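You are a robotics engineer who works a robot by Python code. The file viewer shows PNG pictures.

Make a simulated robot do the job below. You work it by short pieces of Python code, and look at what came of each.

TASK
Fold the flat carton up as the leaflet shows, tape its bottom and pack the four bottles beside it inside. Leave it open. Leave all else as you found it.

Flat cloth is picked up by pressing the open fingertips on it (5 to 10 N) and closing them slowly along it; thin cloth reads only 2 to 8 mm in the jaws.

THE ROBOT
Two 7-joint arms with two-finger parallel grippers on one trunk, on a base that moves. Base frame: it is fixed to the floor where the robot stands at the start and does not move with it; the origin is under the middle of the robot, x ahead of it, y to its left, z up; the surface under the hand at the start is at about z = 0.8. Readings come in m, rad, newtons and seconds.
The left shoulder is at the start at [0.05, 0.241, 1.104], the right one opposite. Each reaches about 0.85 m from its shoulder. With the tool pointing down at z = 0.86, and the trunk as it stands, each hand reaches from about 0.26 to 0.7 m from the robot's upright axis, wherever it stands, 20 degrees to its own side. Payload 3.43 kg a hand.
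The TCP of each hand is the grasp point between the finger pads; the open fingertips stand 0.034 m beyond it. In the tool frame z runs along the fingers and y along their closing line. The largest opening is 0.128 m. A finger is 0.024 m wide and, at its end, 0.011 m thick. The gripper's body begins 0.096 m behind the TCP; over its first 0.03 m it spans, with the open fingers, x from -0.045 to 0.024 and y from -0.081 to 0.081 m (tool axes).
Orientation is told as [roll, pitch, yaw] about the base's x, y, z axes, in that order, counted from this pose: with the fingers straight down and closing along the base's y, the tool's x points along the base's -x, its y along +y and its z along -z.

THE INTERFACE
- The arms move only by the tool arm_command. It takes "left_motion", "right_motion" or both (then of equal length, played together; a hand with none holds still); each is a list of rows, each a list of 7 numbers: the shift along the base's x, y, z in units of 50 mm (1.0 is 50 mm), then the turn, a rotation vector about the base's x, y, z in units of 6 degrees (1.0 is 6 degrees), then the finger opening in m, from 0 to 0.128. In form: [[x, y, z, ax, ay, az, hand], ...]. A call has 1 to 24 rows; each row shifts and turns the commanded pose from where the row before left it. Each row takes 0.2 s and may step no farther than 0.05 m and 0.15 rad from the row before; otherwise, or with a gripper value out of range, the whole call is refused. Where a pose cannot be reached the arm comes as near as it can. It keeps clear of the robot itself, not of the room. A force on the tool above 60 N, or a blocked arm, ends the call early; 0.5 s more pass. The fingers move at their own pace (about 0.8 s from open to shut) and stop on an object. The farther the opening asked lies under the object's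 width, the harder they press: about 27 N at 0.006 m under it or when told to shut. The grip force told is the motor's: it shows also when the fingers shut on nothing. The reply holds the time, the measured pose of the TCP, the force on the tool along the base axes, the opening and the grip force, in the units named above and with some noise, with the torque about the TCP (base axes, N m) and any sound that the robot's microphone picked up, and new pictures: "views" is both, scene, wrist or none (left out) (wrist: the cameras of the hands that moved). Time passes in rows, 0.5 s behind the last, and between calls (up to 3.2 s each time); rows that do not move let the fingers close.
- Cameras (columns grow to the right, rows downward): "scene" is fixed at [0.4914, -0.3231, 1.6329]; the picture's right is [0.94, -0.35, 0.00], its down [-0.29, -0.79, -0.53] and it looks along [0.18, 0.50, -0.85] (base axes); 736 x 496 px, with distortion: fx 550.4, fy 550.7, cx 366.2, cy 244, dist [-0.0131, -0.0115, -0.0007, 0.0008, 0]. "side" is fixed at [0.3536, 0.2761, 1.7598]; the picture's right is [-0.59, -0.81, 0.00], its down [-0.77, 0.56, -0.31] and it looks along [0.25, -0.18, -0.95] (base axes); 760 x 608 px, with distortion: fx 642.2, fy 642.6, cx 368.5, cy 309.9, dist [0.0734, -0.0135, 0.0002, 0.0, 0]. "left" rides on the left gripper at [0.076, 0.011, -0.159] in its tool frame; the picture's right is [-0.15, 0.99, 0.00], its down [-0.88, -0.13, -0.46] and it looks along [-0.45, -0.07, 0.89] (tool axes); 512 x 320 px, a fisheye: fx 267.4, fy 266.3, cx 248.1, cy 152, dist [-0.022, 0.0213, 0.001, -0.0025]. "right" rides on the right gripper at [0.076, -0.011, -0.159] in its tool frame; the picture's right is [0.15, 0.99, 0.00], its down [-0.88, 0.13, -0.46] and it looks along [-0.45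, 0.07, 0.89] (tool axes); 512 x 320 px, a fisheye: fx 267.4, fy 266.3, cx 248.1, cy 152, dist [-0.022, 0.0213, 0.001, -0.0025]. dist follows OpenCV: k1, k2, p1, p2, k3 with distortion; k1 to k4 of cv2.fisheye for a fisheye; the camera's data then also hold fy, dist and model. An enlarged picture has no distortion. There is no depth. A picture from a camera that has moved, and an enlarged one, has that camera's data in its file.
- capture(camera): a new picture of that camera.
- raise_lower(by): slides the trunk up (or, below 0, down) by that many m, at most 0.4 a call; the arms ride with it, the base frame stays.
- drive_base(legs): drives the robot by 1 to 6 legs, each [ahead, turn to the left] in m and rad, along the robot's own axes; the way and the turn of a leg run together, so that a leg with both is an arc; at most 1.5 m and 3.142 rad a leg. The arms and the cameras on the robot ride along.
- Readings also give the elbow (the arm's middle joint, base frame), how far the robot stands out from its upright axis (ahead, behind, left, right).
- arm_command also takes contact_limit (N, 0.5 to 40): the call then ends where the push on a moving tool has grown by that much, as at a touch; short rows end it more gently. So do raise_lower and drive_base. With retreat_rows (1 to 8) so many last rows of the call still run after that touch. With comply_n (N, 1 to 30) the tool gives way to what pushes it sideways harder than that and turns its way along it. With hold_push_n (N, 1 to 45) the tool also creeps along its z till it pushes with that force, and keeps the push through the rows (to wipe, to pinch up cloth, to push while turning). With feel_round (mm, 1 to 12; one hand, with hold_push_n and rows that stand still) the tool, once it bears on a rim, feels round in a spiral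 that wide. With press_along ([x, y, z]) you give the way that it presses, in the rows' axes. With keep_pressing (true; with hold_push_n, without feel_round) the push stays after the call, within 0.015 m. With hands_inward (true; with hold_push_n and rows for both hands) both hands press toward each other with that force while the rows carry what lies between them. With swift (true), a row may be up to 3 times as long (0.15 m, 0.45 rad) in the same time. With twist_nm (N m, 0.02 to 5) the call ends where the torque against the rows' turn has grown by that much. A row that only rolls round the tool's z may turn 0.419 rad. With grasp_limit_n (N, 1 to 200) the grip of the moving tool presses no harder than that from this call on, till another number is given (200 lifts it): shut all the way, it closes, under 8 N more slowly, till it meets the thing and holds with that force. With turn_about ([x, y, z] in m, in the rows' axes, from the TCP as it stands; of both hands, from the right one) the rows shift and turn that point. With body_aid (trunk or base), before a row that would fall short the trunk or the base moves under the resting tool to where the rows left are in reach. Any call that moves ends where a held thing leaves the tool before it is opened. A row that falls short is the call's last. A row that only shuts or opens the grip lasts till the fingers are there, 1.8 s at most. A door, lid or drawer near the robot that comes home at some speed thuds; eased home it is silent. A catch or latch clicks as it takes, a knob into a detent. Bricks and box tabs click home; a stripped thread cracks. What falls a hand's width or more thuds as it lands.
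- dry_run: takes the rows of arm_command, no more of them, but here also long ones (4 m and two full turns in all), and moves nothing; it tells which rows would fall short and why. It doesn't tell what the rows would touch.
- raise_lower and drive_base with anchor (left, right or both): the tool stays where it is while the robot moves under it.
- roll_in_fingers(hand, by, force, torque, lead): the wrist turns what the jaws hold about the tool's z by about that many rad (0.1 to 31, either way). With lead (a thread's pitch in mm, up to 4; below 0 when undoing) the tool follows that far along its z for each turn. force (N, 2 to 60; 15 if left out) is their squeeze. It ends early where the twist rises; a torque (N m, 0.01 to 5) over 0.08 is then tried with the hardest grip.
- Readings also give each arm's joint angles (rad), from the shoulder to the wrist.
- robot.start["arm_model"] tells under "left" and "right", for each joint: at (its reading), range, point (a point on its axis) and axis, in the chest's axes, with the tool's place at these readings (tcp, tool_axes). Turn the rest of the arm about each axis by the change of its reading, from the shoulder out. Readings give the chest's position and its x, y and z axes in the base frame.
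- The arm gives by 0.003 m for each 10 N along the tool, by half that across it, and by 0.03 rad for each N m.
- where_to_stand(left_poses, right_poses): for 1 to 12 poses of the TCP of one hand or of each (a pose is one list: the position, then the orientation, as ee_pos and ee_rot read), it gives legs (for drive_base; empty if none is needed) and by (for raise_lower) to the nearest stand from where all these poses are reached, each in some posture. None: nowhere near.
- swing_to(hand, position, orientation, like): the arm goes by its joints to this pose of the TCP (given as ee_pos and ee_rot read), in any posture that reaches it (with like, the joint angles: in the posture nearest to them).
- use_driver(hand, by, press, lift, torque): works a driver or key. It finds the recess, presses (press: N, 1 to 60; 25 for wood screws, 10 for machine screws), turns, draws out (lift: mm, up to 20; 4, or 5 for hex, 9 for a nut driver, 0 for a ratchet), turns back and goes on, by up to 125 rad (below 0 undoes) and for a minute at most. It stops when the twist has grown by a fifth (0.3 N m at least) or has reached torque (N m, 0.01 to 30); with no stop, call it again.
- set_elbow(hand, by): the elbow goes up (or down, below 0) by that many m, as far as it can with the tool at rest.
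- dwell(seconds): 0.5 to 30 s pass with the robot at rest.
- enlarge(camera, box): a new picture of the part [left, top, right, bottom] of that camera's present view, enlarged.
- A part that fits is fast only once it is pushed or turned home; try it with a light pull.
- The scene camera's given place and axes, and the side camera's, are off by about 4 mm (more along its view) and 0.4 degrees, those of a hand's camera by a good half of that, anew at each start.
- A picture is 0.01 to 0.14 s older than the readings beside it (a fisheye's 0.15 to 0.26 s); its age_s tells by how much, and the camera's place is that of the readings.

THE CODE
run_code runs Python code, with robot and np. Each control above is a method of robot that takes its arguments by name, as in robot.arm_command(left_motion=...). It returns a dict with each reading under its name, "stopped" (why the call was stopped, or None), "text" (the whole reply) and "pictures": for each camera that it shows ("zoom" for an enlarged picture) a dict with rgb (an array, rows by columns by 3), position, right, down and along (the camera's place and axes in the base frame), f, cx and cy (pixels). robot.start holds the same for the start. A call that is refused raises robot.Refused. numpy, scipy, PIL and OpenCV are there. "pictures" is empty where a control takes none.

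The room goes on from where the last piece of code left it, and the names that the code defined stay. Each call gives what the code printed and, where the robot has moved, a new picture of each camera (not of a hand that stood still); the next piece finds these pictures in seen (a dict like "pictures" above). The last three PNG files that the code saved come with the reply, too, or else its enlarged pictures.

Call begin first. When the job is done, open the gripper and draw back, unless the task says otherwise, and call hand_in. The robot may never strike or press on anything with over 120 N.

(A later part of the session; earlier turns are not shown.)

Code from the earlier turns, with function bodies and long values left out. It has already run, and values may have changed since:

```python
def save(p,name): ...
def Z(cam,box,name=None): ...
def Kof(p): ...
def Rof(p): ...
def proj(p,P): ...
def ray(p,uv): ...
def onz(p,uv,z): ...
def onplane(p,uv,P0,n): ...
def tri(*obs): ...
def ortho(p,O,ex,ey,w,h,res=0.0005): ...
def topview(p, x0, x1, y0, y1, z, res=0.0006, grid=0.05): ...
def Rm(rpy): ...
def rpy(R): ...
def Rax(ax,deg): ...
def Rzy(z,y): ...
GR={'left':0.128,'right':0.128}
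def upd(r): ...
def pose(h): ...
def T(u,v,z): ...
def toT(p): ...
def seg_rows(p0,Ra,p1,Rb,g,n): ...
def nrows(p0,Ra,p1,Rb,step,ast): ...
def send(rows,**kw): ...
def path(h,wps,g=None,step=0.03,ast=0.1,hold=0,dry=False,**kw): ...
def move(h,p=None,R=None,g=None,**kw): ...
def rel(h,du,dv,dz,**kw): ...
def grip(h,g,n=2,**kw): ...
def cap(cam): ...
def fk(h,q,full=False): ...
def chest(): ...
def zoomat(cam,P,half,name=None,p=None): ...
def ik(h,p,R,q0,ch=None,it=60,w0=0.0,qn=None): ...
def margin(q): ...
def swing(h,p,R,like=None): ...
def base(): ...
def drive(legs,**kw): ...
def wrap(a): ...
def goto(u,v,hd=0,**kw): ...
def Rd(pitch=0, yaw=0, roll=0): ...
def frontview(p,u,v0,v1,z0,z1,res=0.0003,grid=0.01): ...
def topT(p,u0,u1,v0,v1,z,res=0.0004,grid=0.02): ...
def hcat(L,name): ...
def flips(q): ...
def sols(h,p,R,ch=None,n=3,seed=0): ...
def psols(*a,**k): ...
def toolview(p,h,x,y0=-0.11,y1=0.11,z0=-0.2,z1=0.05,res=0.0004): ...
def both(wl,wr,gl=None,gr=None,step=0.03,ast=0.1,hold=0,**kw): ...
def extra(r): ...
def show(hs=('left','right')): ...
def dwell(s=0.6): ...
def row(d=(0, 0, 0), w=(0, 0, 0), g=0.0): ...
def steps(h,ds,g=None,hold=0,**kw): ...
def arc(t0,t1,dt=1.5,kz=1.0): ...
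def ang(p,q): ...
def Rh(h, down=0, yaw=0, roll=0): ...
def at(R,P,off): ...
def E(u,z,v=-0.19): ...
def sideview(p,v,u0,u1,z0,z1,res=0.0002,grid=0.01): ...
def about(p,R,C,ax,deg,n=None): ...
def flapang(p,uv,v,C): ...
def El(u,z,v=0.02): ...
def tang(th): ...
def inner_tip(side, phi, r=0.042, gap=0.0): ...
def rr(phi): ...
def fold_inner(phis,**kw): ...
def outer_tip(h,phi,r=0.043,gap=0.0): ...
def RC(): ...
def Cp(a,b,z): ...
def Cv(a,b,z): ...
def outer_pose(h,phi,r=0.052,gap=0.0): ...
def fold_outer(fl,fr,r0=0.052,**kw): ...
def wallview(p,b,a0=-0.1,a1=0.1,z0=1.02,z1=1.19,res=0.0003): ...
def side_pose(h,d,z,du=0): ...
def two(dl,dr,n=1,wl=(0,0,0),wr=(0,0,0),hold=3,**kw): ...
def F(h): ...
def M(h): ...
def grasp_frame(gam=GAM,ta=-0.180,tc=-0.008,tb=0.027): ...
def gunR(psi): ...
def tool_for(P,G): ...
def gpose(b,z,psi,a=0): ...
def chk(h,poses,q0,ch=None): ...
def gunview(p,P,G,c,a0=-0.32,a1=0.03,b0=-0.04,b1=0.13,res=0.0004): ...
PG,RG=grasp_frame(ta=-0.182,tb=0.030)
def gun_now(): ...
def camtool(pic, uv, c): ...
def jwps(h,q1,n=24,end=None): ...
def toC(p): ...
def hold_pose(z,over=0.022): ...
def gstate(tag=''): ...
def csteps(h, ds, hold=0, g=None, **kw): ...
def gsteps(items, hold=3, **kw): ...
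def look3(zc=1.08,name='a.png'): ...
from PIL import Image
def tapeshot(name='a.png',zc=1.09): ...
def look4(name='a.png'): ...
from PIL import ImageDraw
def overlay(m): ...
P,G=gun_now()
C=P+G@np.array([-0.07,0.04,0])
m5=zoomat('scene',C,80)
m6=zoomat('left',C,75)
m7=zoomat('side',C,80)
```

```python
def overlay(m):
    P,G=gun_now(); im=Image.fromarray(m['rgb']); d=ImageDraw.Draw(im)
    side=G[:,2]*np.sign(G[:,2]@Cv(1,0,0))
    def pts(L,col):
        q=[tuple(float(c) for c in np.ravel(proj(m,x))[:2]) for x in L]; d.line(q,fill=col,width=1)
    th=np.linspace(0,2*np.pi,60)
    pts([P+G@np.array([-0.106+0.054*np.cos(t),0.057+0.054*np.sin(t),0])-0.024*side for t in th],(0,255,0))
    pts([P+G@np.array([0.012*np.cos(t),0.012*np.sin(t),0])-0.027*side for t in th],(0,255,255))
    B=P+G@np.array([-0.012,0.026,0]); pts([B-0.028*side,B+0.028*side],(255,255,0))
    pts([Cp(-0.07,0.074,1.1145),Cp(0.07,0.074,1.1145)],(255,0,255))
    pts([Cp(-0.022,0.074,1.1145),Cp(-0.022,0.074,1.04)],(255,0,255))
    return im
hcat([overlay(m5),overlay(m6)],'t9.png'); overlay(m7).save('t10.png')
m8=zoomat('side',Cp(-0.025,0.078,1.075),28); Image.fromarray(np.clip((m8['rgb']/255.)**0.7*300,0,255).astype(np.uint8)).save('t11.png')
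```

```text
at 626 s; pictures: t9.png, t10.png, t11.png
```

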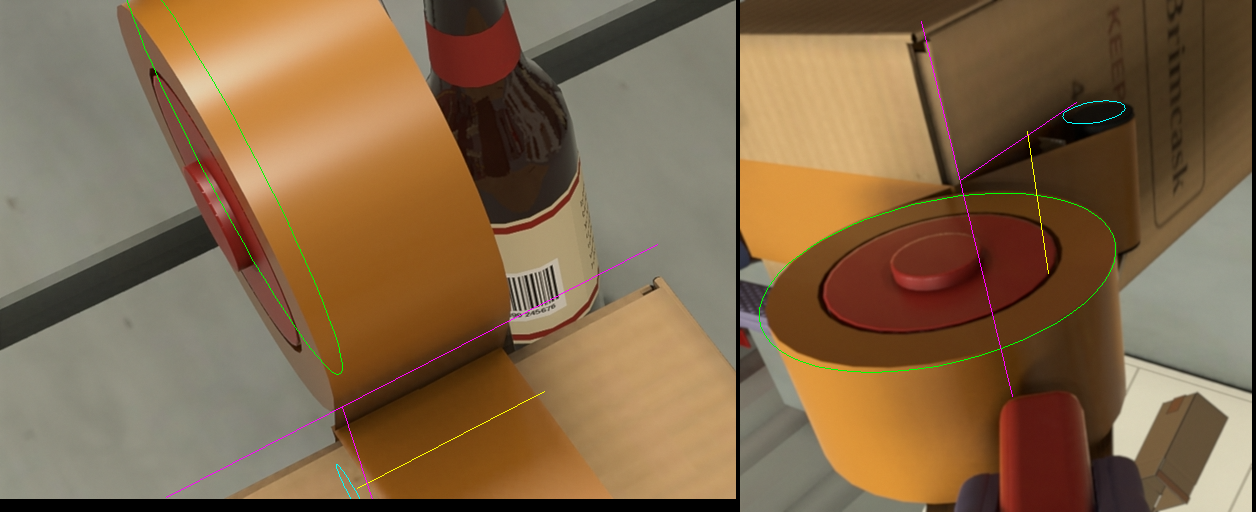

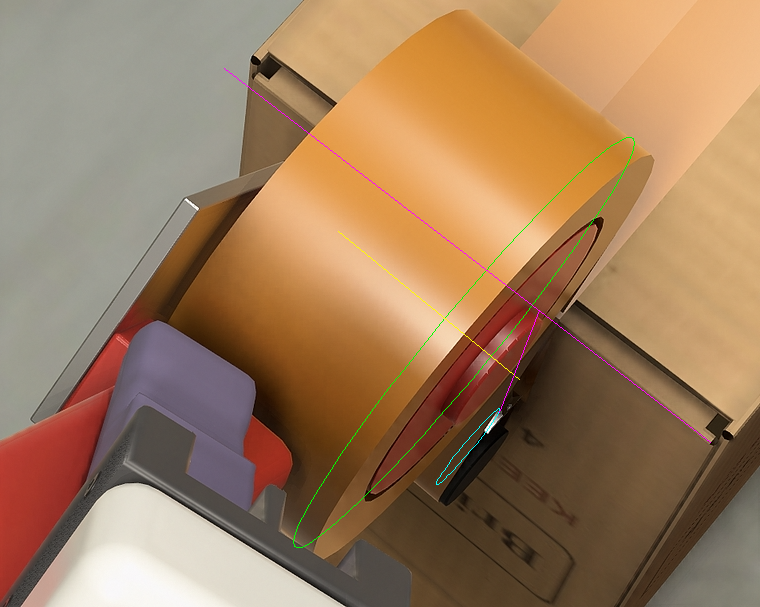

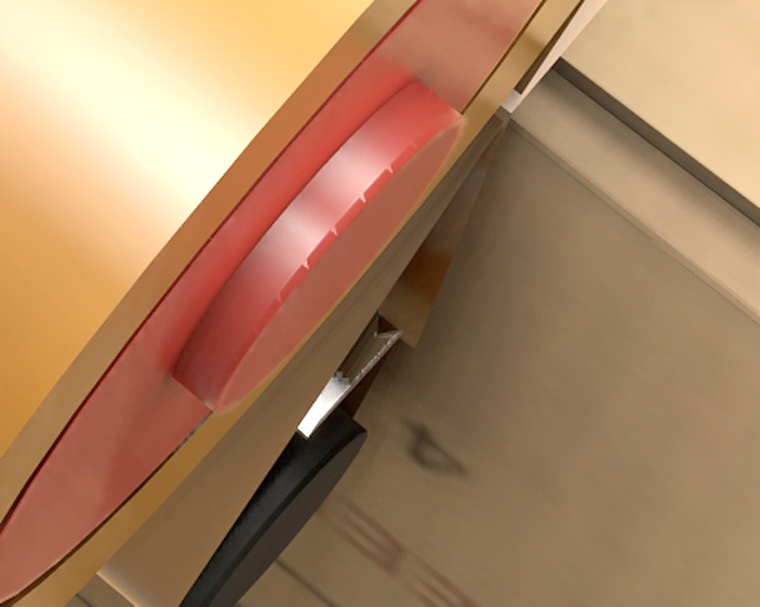

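```python
gsteps([(0,0.001,0.0007,0)]*3,hold=3); P,psi,f=gstate()
for k in range(6):
    r=gsteps([(0,0.0,-0.0015,0)]*2,hold=3); P,psi,f=gstate()
    if r.get('heard') or np.linalg.norm(f[1:])>6: break
def bl(name):
    m8=zoomat('side',Cp(-0.025,0.078,1.075),28); m6=zoomat('left',gun_now()[0],50)
    hcat([np.clip((m['rgb']/255.)**0.7*300,0,255).astype(np.uint8) for m in (m8,m6)],name)
bl('t12.png')
```

```text
roller [0.0027 0.0876 1.0527] psi 39.4 tilt 0.0 F [ 0.1 -0.3 -0.2] M [0.35 0.01 0.03] w 0.0219 | R [ 0.4 -0.4 11.4] [ 0.0004 -0.0822  1.1295]
 roller [0.0035 0.0883 1.0516] psi 39.4 tilt 0.1 F [-0.   2.   2.7] M [0.3  0.02 0.01] w 0.0219 | R [ 1.  -1.1 11.4] [ 0.0004 -0.0823  1.1295]
 roller [0.0037 0.0901 1.0495] psi 39.4 tilt 0.0 F [-0.5  3.7  3.8] M [ 0.32  0.09 -0.04] w 0.0219 | R [-0.  -1.  11.8] [ 0.0003 -0.0826  1.1295]
 roller [0.0034 0.0895 1.047 ] psi 39.5 tilt 0.1 F [-0.6  5.7  5.6] M [ 0.31  0.05 -0.12] w 0.0219 | R [-0.2 -3.5 11.1] [ 0.0004 -0.0819  1.1288]
at 631 s; pictures: scene, left, side, t12.png
```

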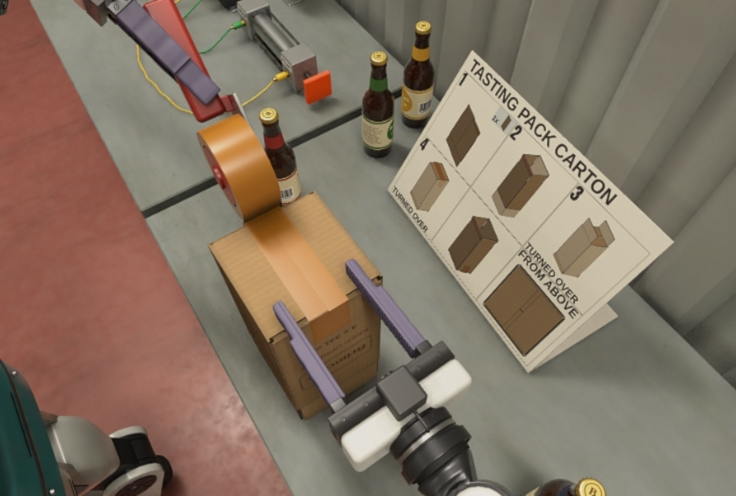

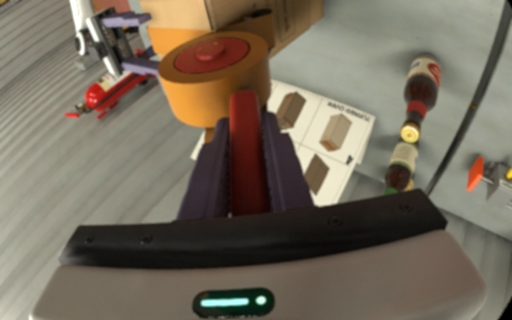

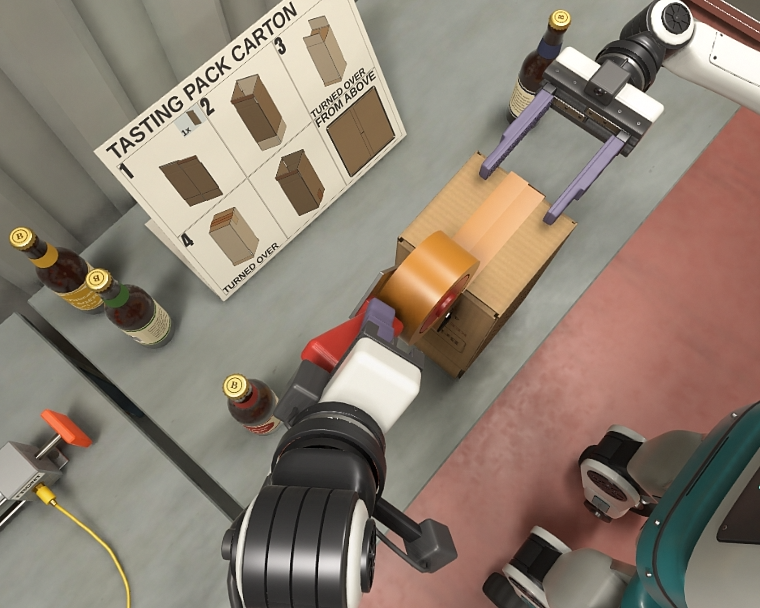

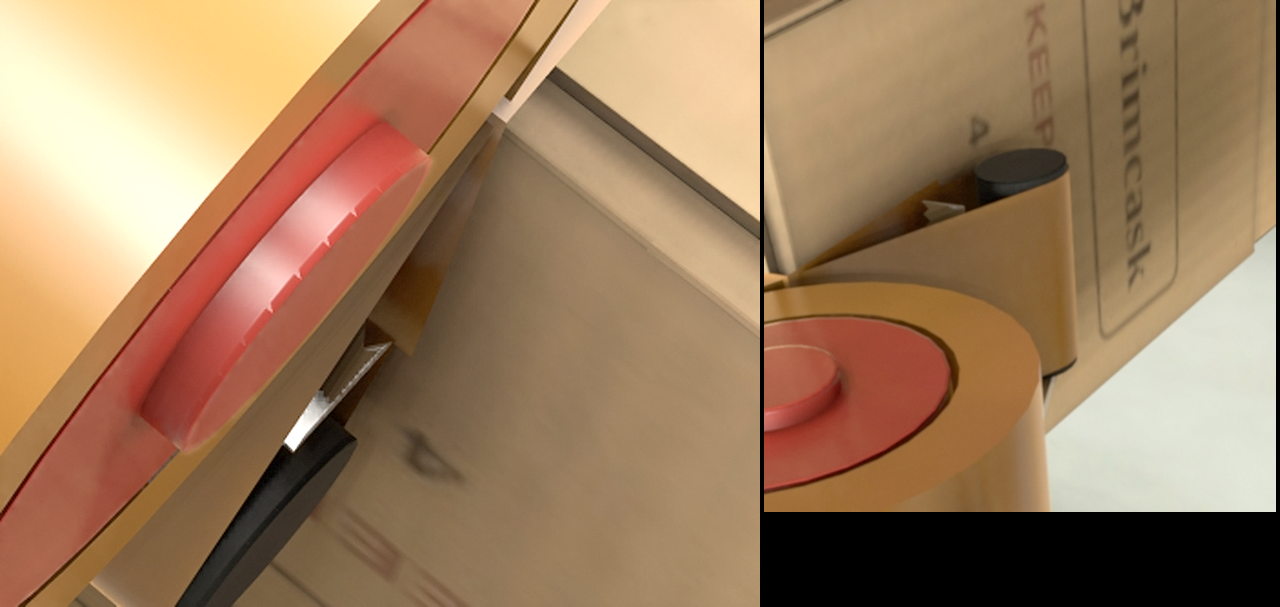

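```python
gsteps([(0,0,0.0015,0)]*3,hold=2); gstate()
gsteps([(0,0,0,1.5)]*4,hold=3); gstate()
gsteps([(0,-0.001,0,0)]*3,hold=3); P,psi,f=gstate()
for k in range(7):
    r=gsteps([(0,0.0,-0.0015,0)]*2,hold=3); P,psi,f=gstate()
    if r.get('heard') or np.linalg.norm(f[1:])>3.5: break
bl('t13.png')
```

```text
roller [0.0035 0.0905 1.047 ] psi 38.9 tilt 0.1 F [0.3 3.2 1.8] M [0.6  0.01 0.  ] w 0.0219 | R [-0.6 -2.1 12.3] [ 0.0006 -0.0817  1.1288]
 roller [0.0027 0.0881 1.049 ] psi 45.5 tilt -0.2 F [0.2 0.  0.7] M [ 0.39  0.01 -0.01] w 0.0219 | R [ 0.3  0.1 12.1] [ 0.0007 -0.0808  1.1286]
 roller [0.0039 0.0857 1.0485] psi 45.3 tilt -0.1 F [0.5 0.3 0.3] M [ 0.43 -0.    0.03] w 0.0219 | R [ 0.2 -0.8 10.9] [ 0.0007 -0.0808  1.1286]
 roller [0.0033 0.0847 1.0465] psi 45.4 tilt -0.2 F [-0.4  0.4  0.1] M [0.36 0.01 0.03] w 0.0219 | R [ 0.4  0.3 11.8] [ 0.0007 -0.0808  1.1286]
 roller [0.0036 0.088  1.0431] psi 45.3 tilt 0.0 F [1.1 0.8 0.6] M [ 0.53 -0.02  0.02] w 0.0219 | R [-0.6 -1.  12.1] [ 0.0007 -0.0808  1.1286]
 roller [0.0026 0.0852 1.0396] psi 45.4 tilt -0.2 F [0.2 2.4 1.6] M [0.5  0.01 0.  ] w 0.0219 | R [-0.7 -1.6 11.4] [ 0.0007 -0.0809  1.1286]
 roller [0.0029 0.086  1.0394] psi 45.8 tilt 0.1 F [-0.   2.8  2.3] M [ 0.34  0.03 -0.04] w 0.0219 | R [-0.2 -1.  12.3] [ 0.0006 -0.081   1.1286]
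at 639 s; pictures: scene, left, side, t13.png
```

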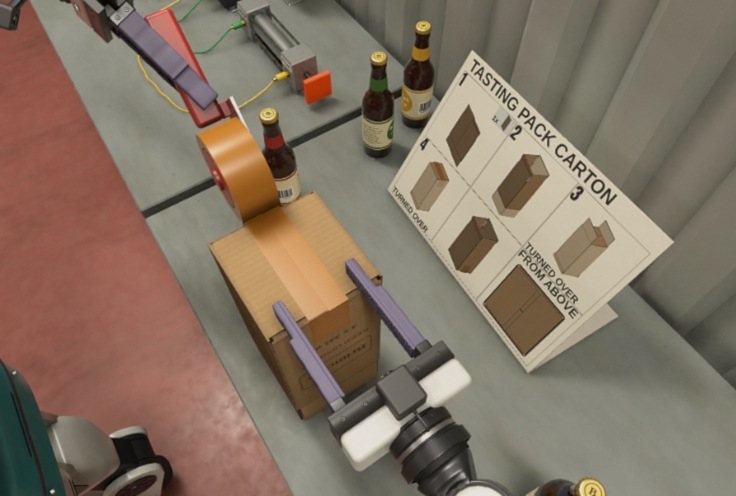

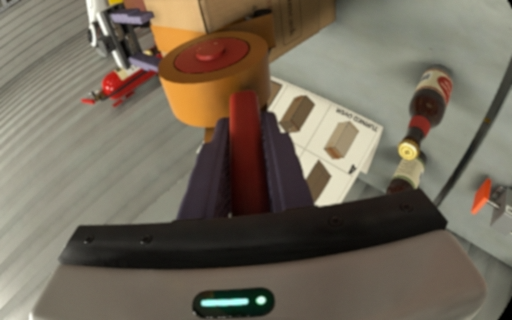

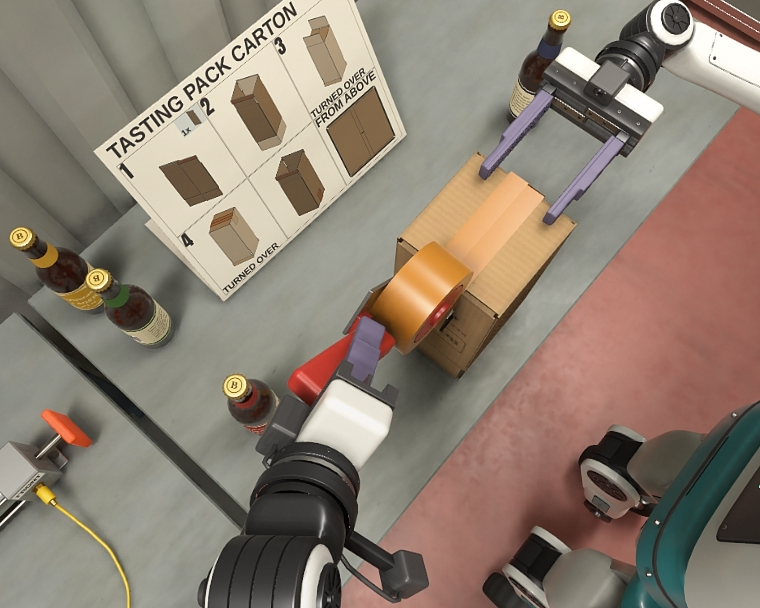

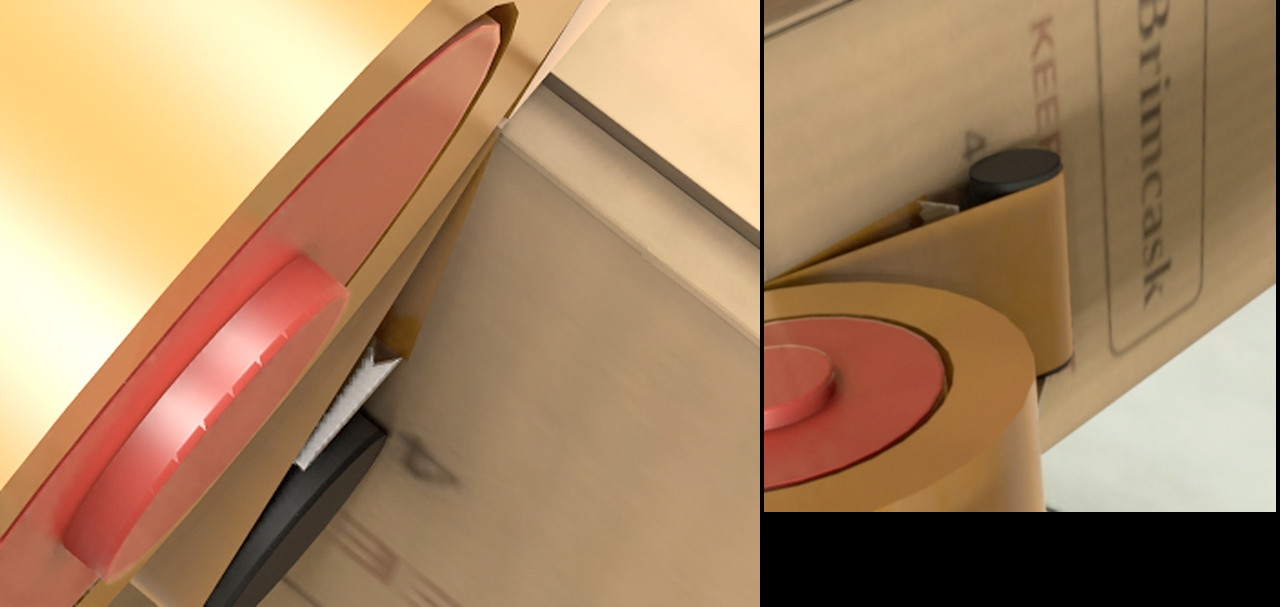

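```python
gsteps([(0,0.003,0.0015,0)]*4,hold=3); gstate()
bl('t14.png')
```

```text
roller [0.0039 0.0961 1.044 ] psi 45.7 tilt -0.3 F [-0.1  0.1  0.4] M [0.3  0.02 0.01] w 0.0219 | R [-0.3 -0.8 12.4] [ 0.0007 -0.0808  1.1286]
at 641 s; pictures: scene, left, side, t14.png
```

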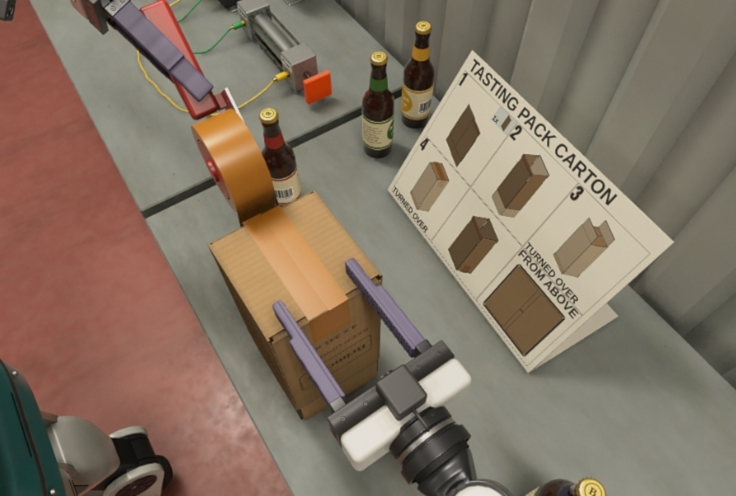

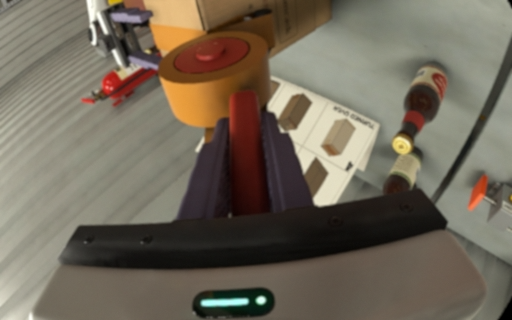

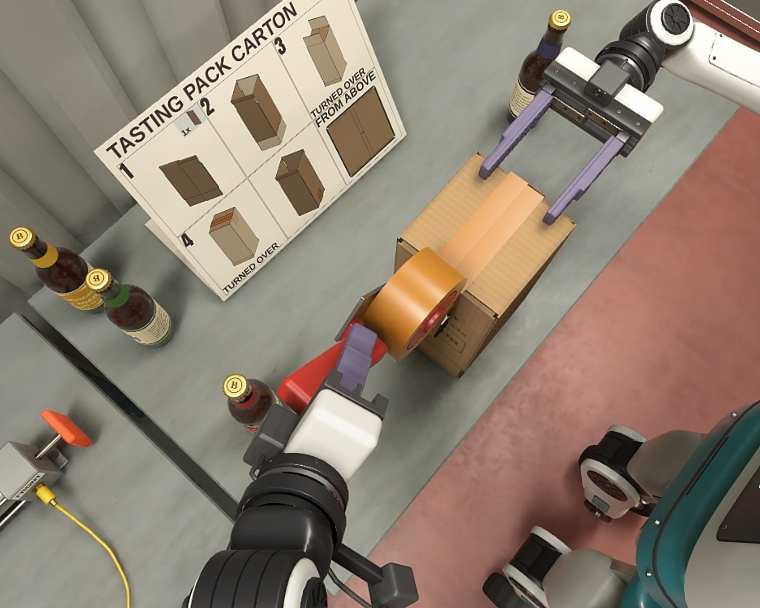

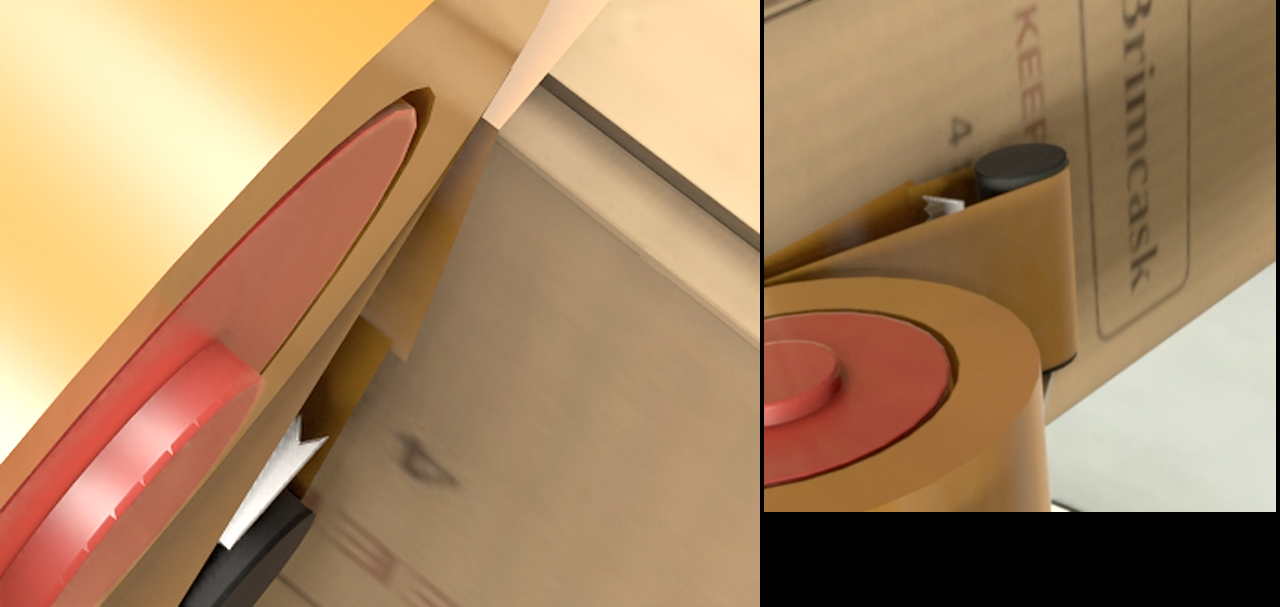

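```python
gsteps([(0,0,0.003,0)]*6,hold=1); gsteps([(0,0,0,-2)]*6,hold=3); gstate()
for k in range(12):
    r=gsteps([(0,-0.0015,0,0)],hold=3); P,psi,f=gstate()
    if r.get('heard') or np.linalg.norm(f[1:])>5: break
bl('t15.png')
```

```text
roller [0.0044 0.0964 1.0622] psi 33.7 tilt 0.2 F [-0.5 -0.4 -0.1] M [ 0.27 -0.01  0.02] w 0.0219 | R [ 0.9 -0.  11.5] [ 0.0009 -0.0809  1.1286]
 roller [0.0035 0.0944 1.0625] psi 33.7 tilt 0.2 F [ 1.  -0.9  0.5] M [0.31 0.04 0.  ] w 0.0219 | R [-0.1 -0.6 12.7] [ 0.0009 -0.0809  1.1286]
 roller [0.0042 0.0922 1.0619] psi 33.7 tilt 0.2 F [0.5 0.5 0.3] M [ 0.29  0.06 -0.02] w 0.0219 | R [-0.3  0.8 11.5] [ 0.0009 -0.0809  1.1286]
 roller [0.0044 0.0914 1.0632] psi 33.7 tilt 0.2 F [0.2 0.  1.2] M [ 0.28  0.03 -0.02] w 0.0219 | R [ 0.3 -0.3 11.5] [ 0.0009 -0.0809  1.1286]
 roller [0.0034 0.0914 1.0631] psi 33.7 tilt 0.2 F [ 0.4 -0.7 -0. ] M [ 0.31  0.01 -0.03] w 0.0219 | R [ 0.1 -0.3 11.5] [ 0.0009 -0.0809  1.1286]
 roller [0.0031 0.0897 1.0624] psi 33.7 tilt 0.2 F [0.1 2.6 3.3] M [0.31 0.02 0.02] w 0.0219 | R [ 0.4 -1.1 11.5] [ 0.0007 -0.081   1.1286]
 roller [0.005  0.0888 1.0634] psi 33.4 tilt 0.3 F [0.2 4.  4.4] M [ 0.49  0.07 -0.03] w 0.0219 | R [-0.1 -0.9 11.6] [ 0.0007 -0.0811  1.1286]
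at 650 s; pictures: scene, left, side, t15.png
```

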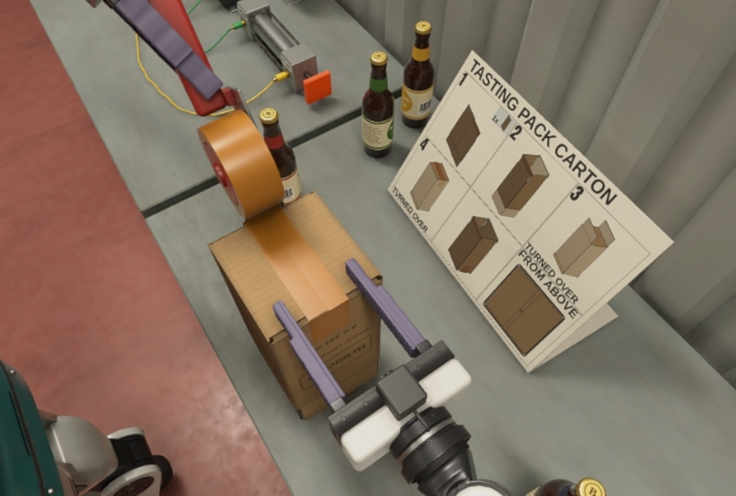

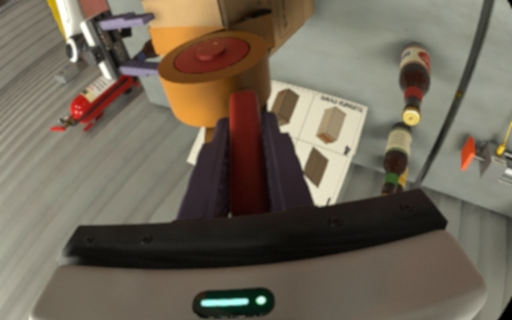

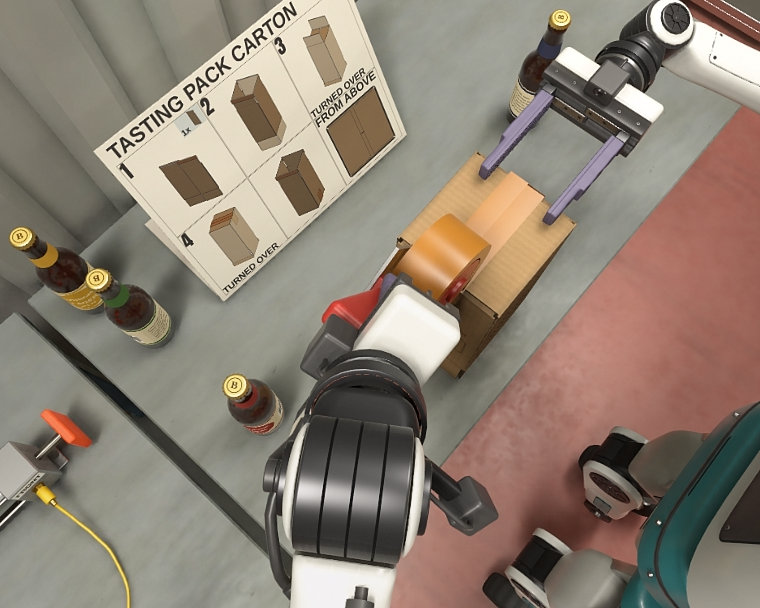

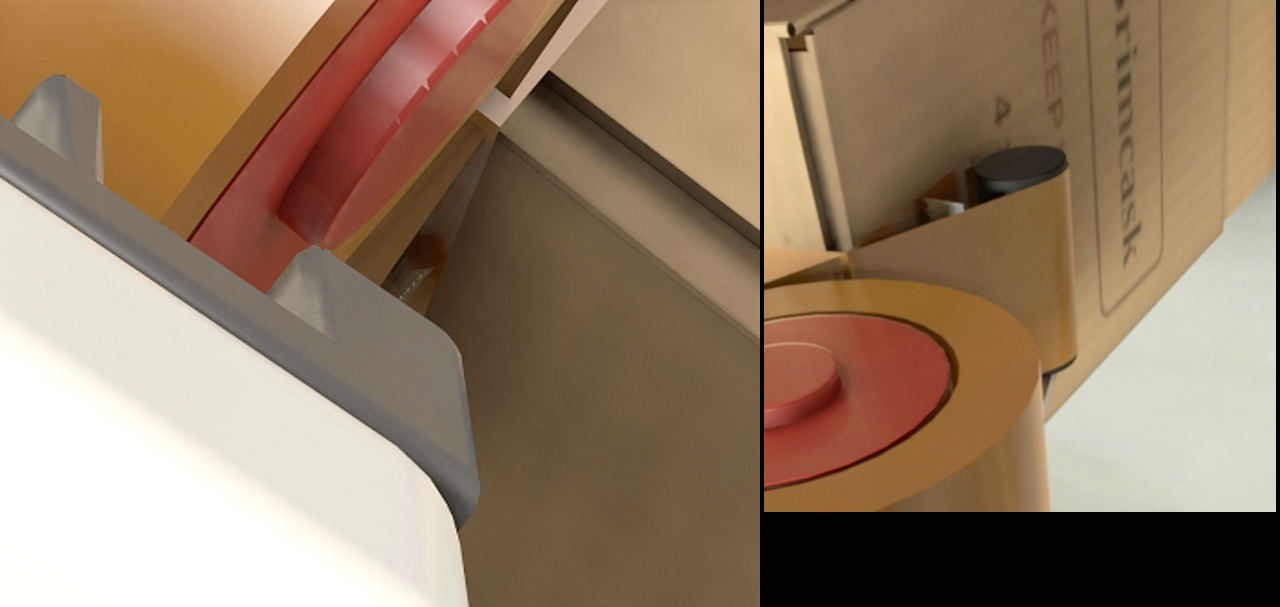

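```python
def wrench(h='left',n=8):
    fs=[];ms=[];Ps=[]
    for i in range(n):
        r=send({h:[row(g=GR[h])]*2})
        fs.append(np.array(r[h+'_mean force'] if h+'_mean force' in r else r[h+'_wrist_force'])); fs.append(np.array(r[h+'_wrist_force'])); ms.append(np.array(r[h+'_wrist_torque'])); Ps.append(toC(gun_now()[0]))
    return RC().T@np.mean(fs,0),RC().T@np.mean(ms,0),np.mean(Ps,0)
f1,m1,P1=wrench(); print(f1.round(2),m1.round(3),P1.round(4),toC(pose('left')[0]).round(4),PG)
gsteps([(0,0.0015,0,0)]*4,hold=3)
f0,m0,P0_=wrench(); print(f0.round(2),m0.round(3),P0_.round(4))
df=f1-f0; dm=m1-m0; tc=toC(pose('left')[0])
print('dF',df.round(2),'dM',dm.round(3))
rb=0.073-tc[1]; rz=(rb*df[2]-dm[0])/df[1]; print('z contact',tc[2]+rz,'a from Mz',tc[0]+(dm[2]+rb*df[0])/df[1],'a from Mv',tc[0]+(rz*df[0]-dm[1])/df[2])
```

```text
[ 0.23  3.83 -0.51] [ 0.51   0.027 -0.026] [0.005  0.089  1.0631] [-0.0006  0.1816  1.2582] [-0.2139  0.03    0.0036]
[ 0.24 -0.05 -4.3 ] [ 0.286  0.017 -0.001] [0.0036 0.0935 1.0609]
dF [-0.01  3.88  3.78] dM [ 0.224  0.009 -0.025]
z contact 1.0864861283407397 a from Mz -0.007563449283608941 a from Mv -0.003502035037387664
at 659 s; pictures: scene, left, side
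```

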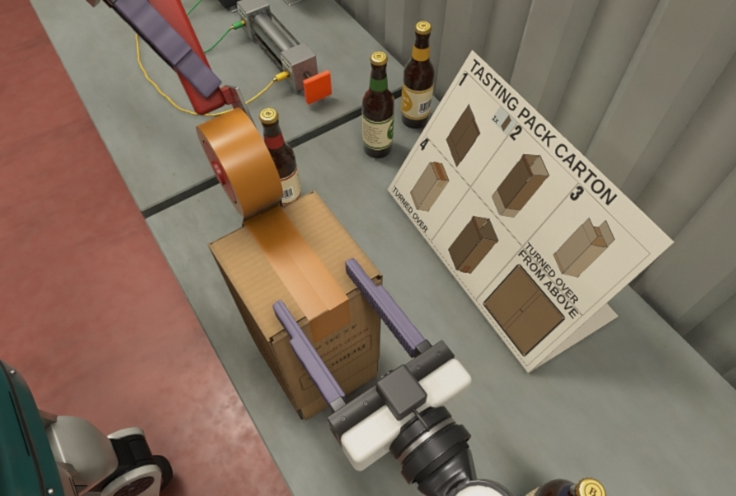

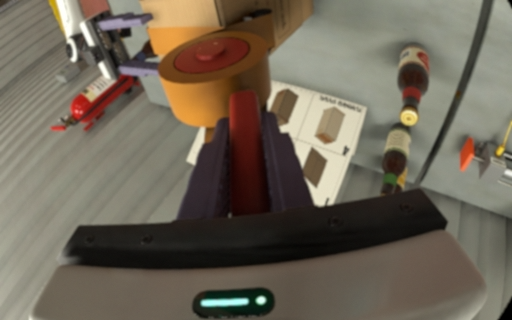

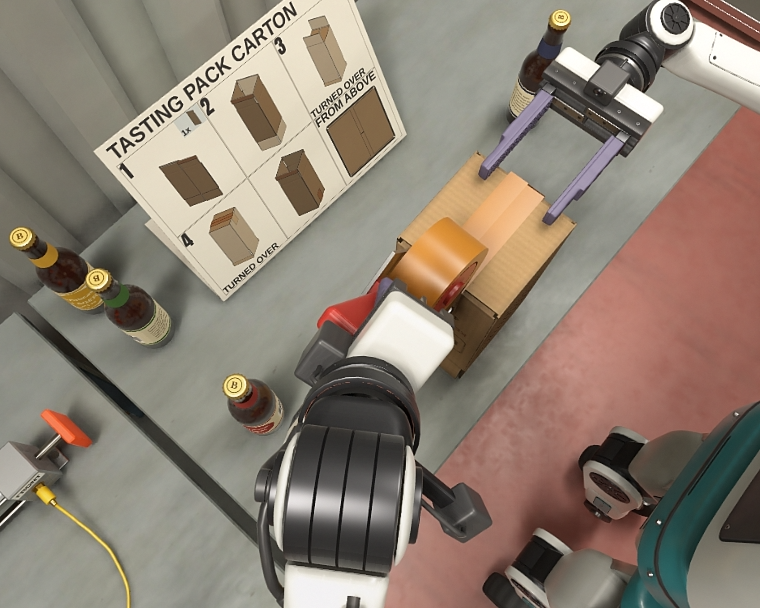

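```python
gsteps([(0,-0.0015,0,0)]*4,hold=3); gstate()
for k in range(8):
    r=gsteps([(0,-0.0015,0.0001,0)],hold=3); P,psi,f=gstate()
    if r.get('heard') or f[1]>9.5 or np.linalg.norm(f)>15: break
bl('t16.png')
```

```text
roller [0.0035 0.0903 1.061 ] psi 33.2 tilt 0.1 F [-0.3  3.4  0.6] M [ 0.58  0.08 -0.02] w 0.0219 | R [-0.2 -1.8 11. ] [ 0.0008 -0.0811  1.1287]
 roller [0.0041 0.0891 1.0626] psi 33.0 tilt 0.3 F [-0.9  4.8  2.4] M [ 0.64  0.07 -0.06] w 0.0219 | R [-0.5 -3.1 10.5] [ 0.0001 -0.0813  1.1282]
 roller [0.0046 0.0894 1.0616] psi 32.8 tilt 0.2 F [0.4 4.5 3.8] M [ 0.72  0.07 -0.07] w 0.0219 | R [-0.3 -3.1 11.3] [ 0.0002 -0.0816  1.1282]
 roller [0.004  0.0896 1.0625] psi 32.7 tilt 0.2 F [-0.2  7.5  4.4] M [ 0.85  0.11 -0.08] w 0.0219 | R [ 0.2 -5.1 11.7] [ 0.0003 -0.0813  1.1289]
 roller [0.0043 0.0886 1.0625] psi 32.5 tilt 0.3 F [-0.2  8.2  5.6] M [ 0.96  0.13 -0.08] w 0.0219 | R [ 0.7 -4.4 11.9] [ 0.0003 -0.0816  1.129 ]
 roller [0.0044 0.0819 1.0645] psi 33.3 tilt 0.2 F [-0.5  3.9  3.9] M [ 0.36  0.11 -0.07] w 0.0219 | R [ 0.3 -0.7 11.8] [-0.0007 -0.0823  1.1289]
 roller [0.0056 0.0812 1.0646] psi 33.2 tilt 0.1 F [-1.2  5.2  4.6] M [ 0.51  0.08 -0.04] w 0.0219 | R [-0.3 -2.  13.1] [-0.0008 -0.082   1.129 ]
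 roller [0.005  0.0831 1.0633] psi 32.8 tilt 0.1 F [-0.1  6.1  4.6] M [ 0.62  0.05 -0.06] w 0.0219 | R [-0.3 -2.7 11.8] [-0.0009 -0.0824  1.129 ]
 roller [0.0055 0.0831 1.0633] psi 32.7 tilt 0.2 F [1.  7.4 6.1] M [ 0.67  0.08 -0.08] w 0.0219 | R [-0.6 -3.7 12.2] [-0.0009 -0.0827  1.129 ]
at 668 s; pictures: scene, right, left, side, t16.png
```

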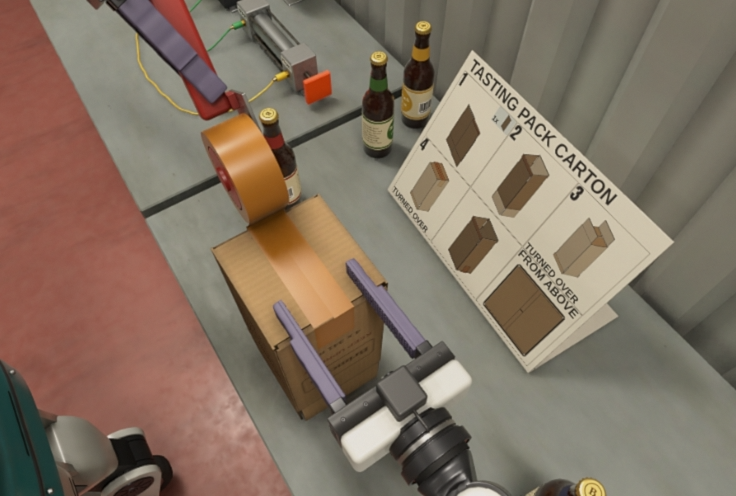

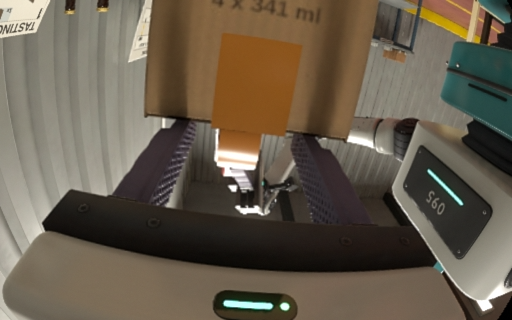

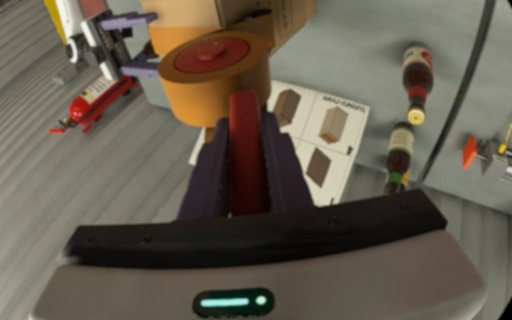

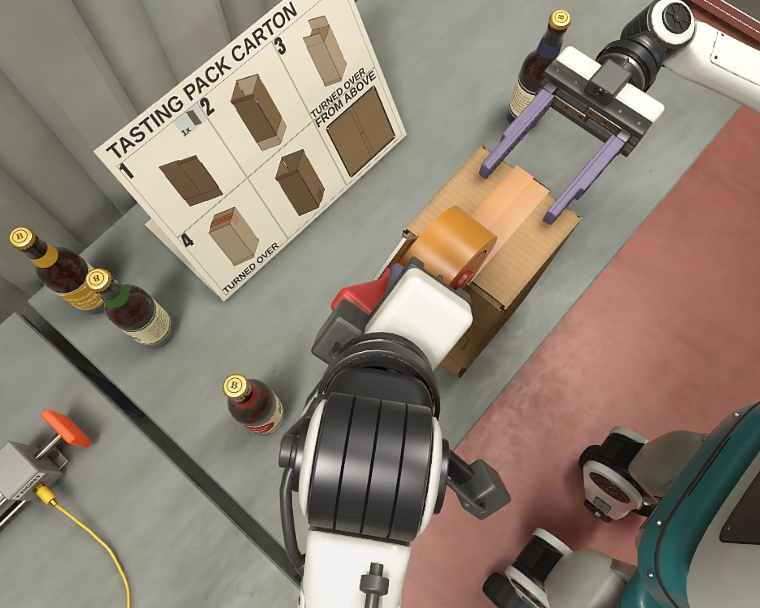

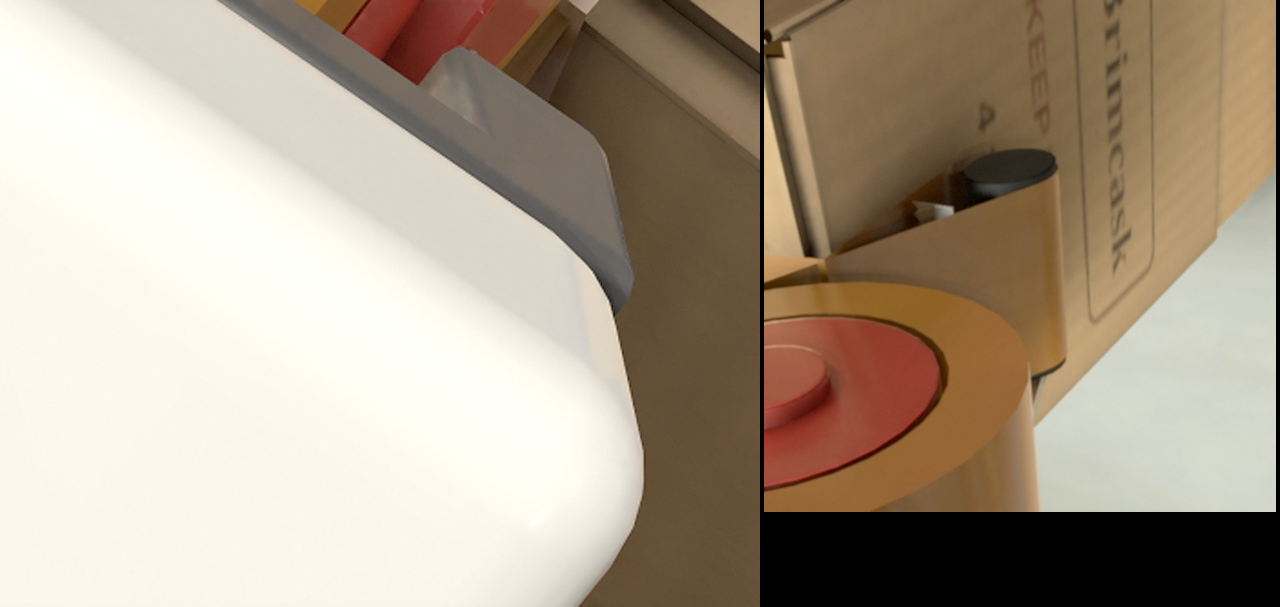

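```python
gsteps([(0,0.002,0,0)]*5,hold=2); gstate()
gsteps([(0,0.002,0,2)]*6,hold=3); gstate()
bl('t17.png')
m=zoomat('scene',Cp(0,-0.03,0.95),130); Image.fromarray(m['rgb']).save('t18.png')
```

```text
roller [0.0042 0.086  1.0626] psi 33.4 tilt -0.1 F [-0.   0.3 -0.4] M [ 0.33 -0.01 -0.02] w 0.0219 | R [-0.3  0.7 11.5] [-0.0005 -0.0807  1.1287]
 roller [0.0045 0.0977 1.063 ] psi 45.4 tilt -0.0 F [-0.1  1.   0.1] M [ 0.33  0.01 -0.01] w 0.0219 | R [ 0.3  1.4 11.2] [-0.0005 -0.0803  1.1286]
at 671 s; pictures: scene, left, side, t17.png, t18.png
```

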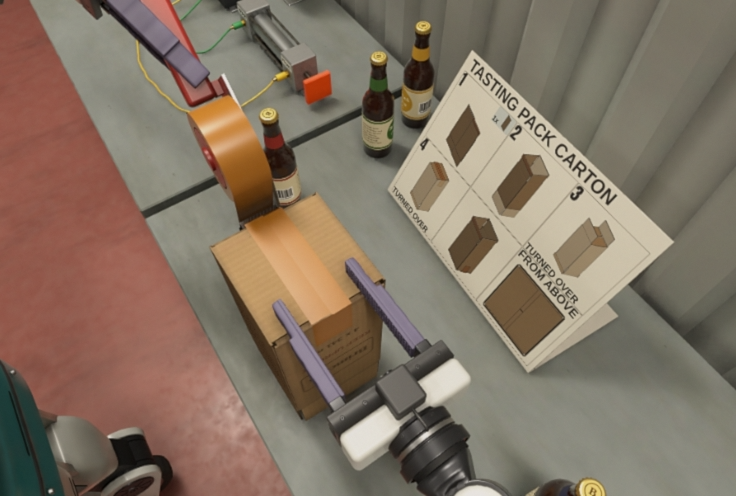

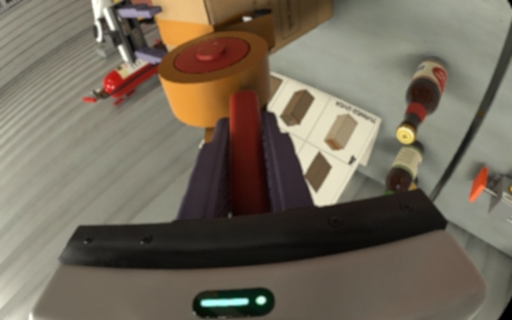

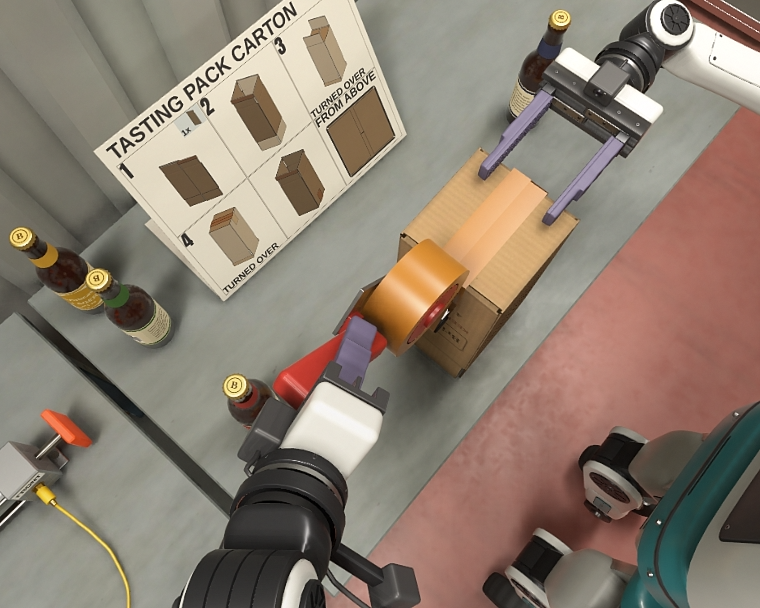

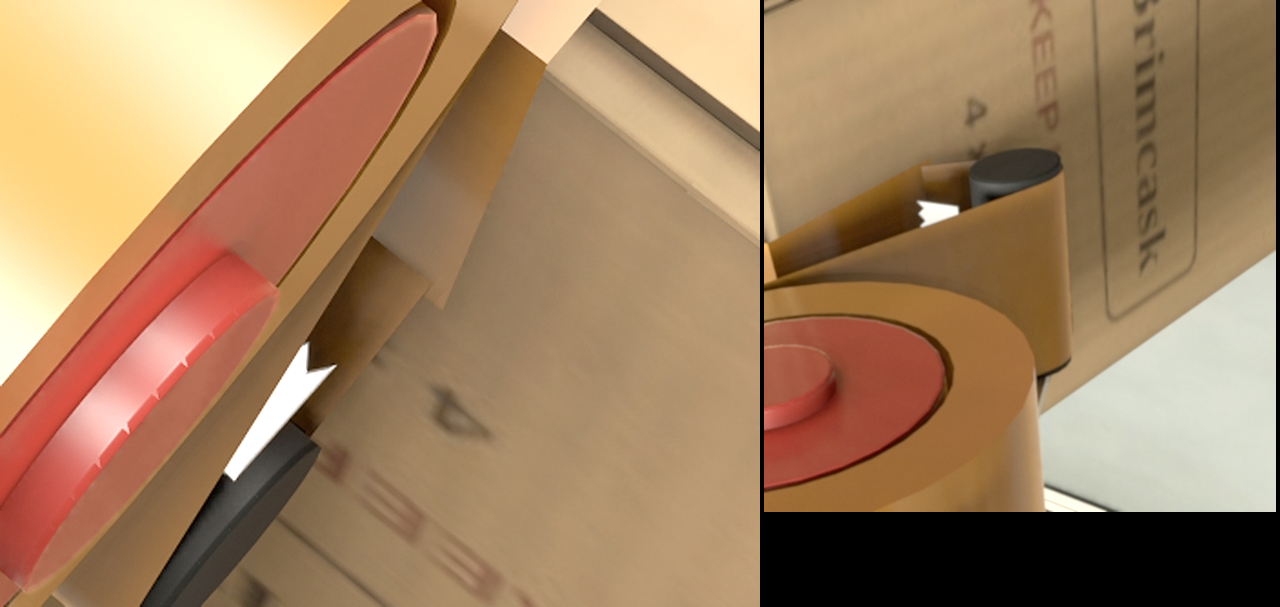

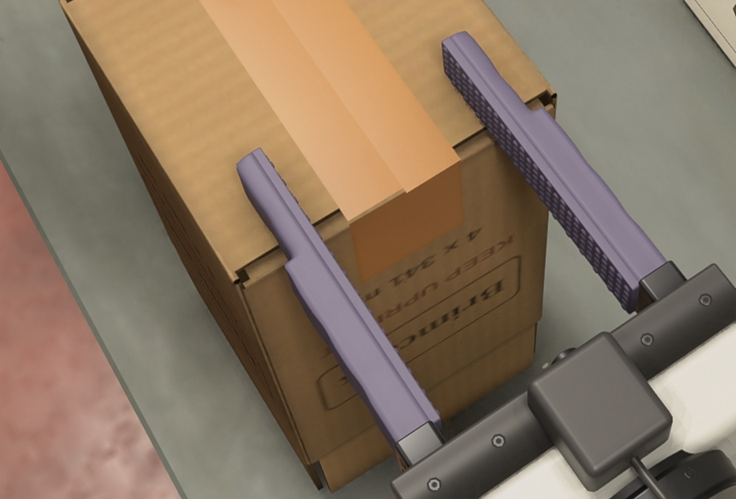

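```python
for k in range(3):
    csteps('right',[(0,0.0015,0)],hold=3); print(F('right').round(1),toC(pose('right')[0]).round(4))
gstate()
bl('t19.png')
```

```text
[ 0.1  0.7 10.4] [-0.0012 -0.0791  1.1293]
[-0.6 -0.9 11.6] [-0.0009 -0.0789  1.1293]
[-0.1 -4.4 12. ] [-0.0008 -0.0787  1.1293]
 roller [0.0053 0.0972 1.0636] psi 45.4 tilt -0.1 F [-0.4 -0.2  0.7] M [0.36 0.01 0.01] w 0.0219 | R [-0.1 -4.4 12. ] [-0.0008 -0.0787  1.1293]
at 674 s; pictures: scene, right, side, t19.png
```

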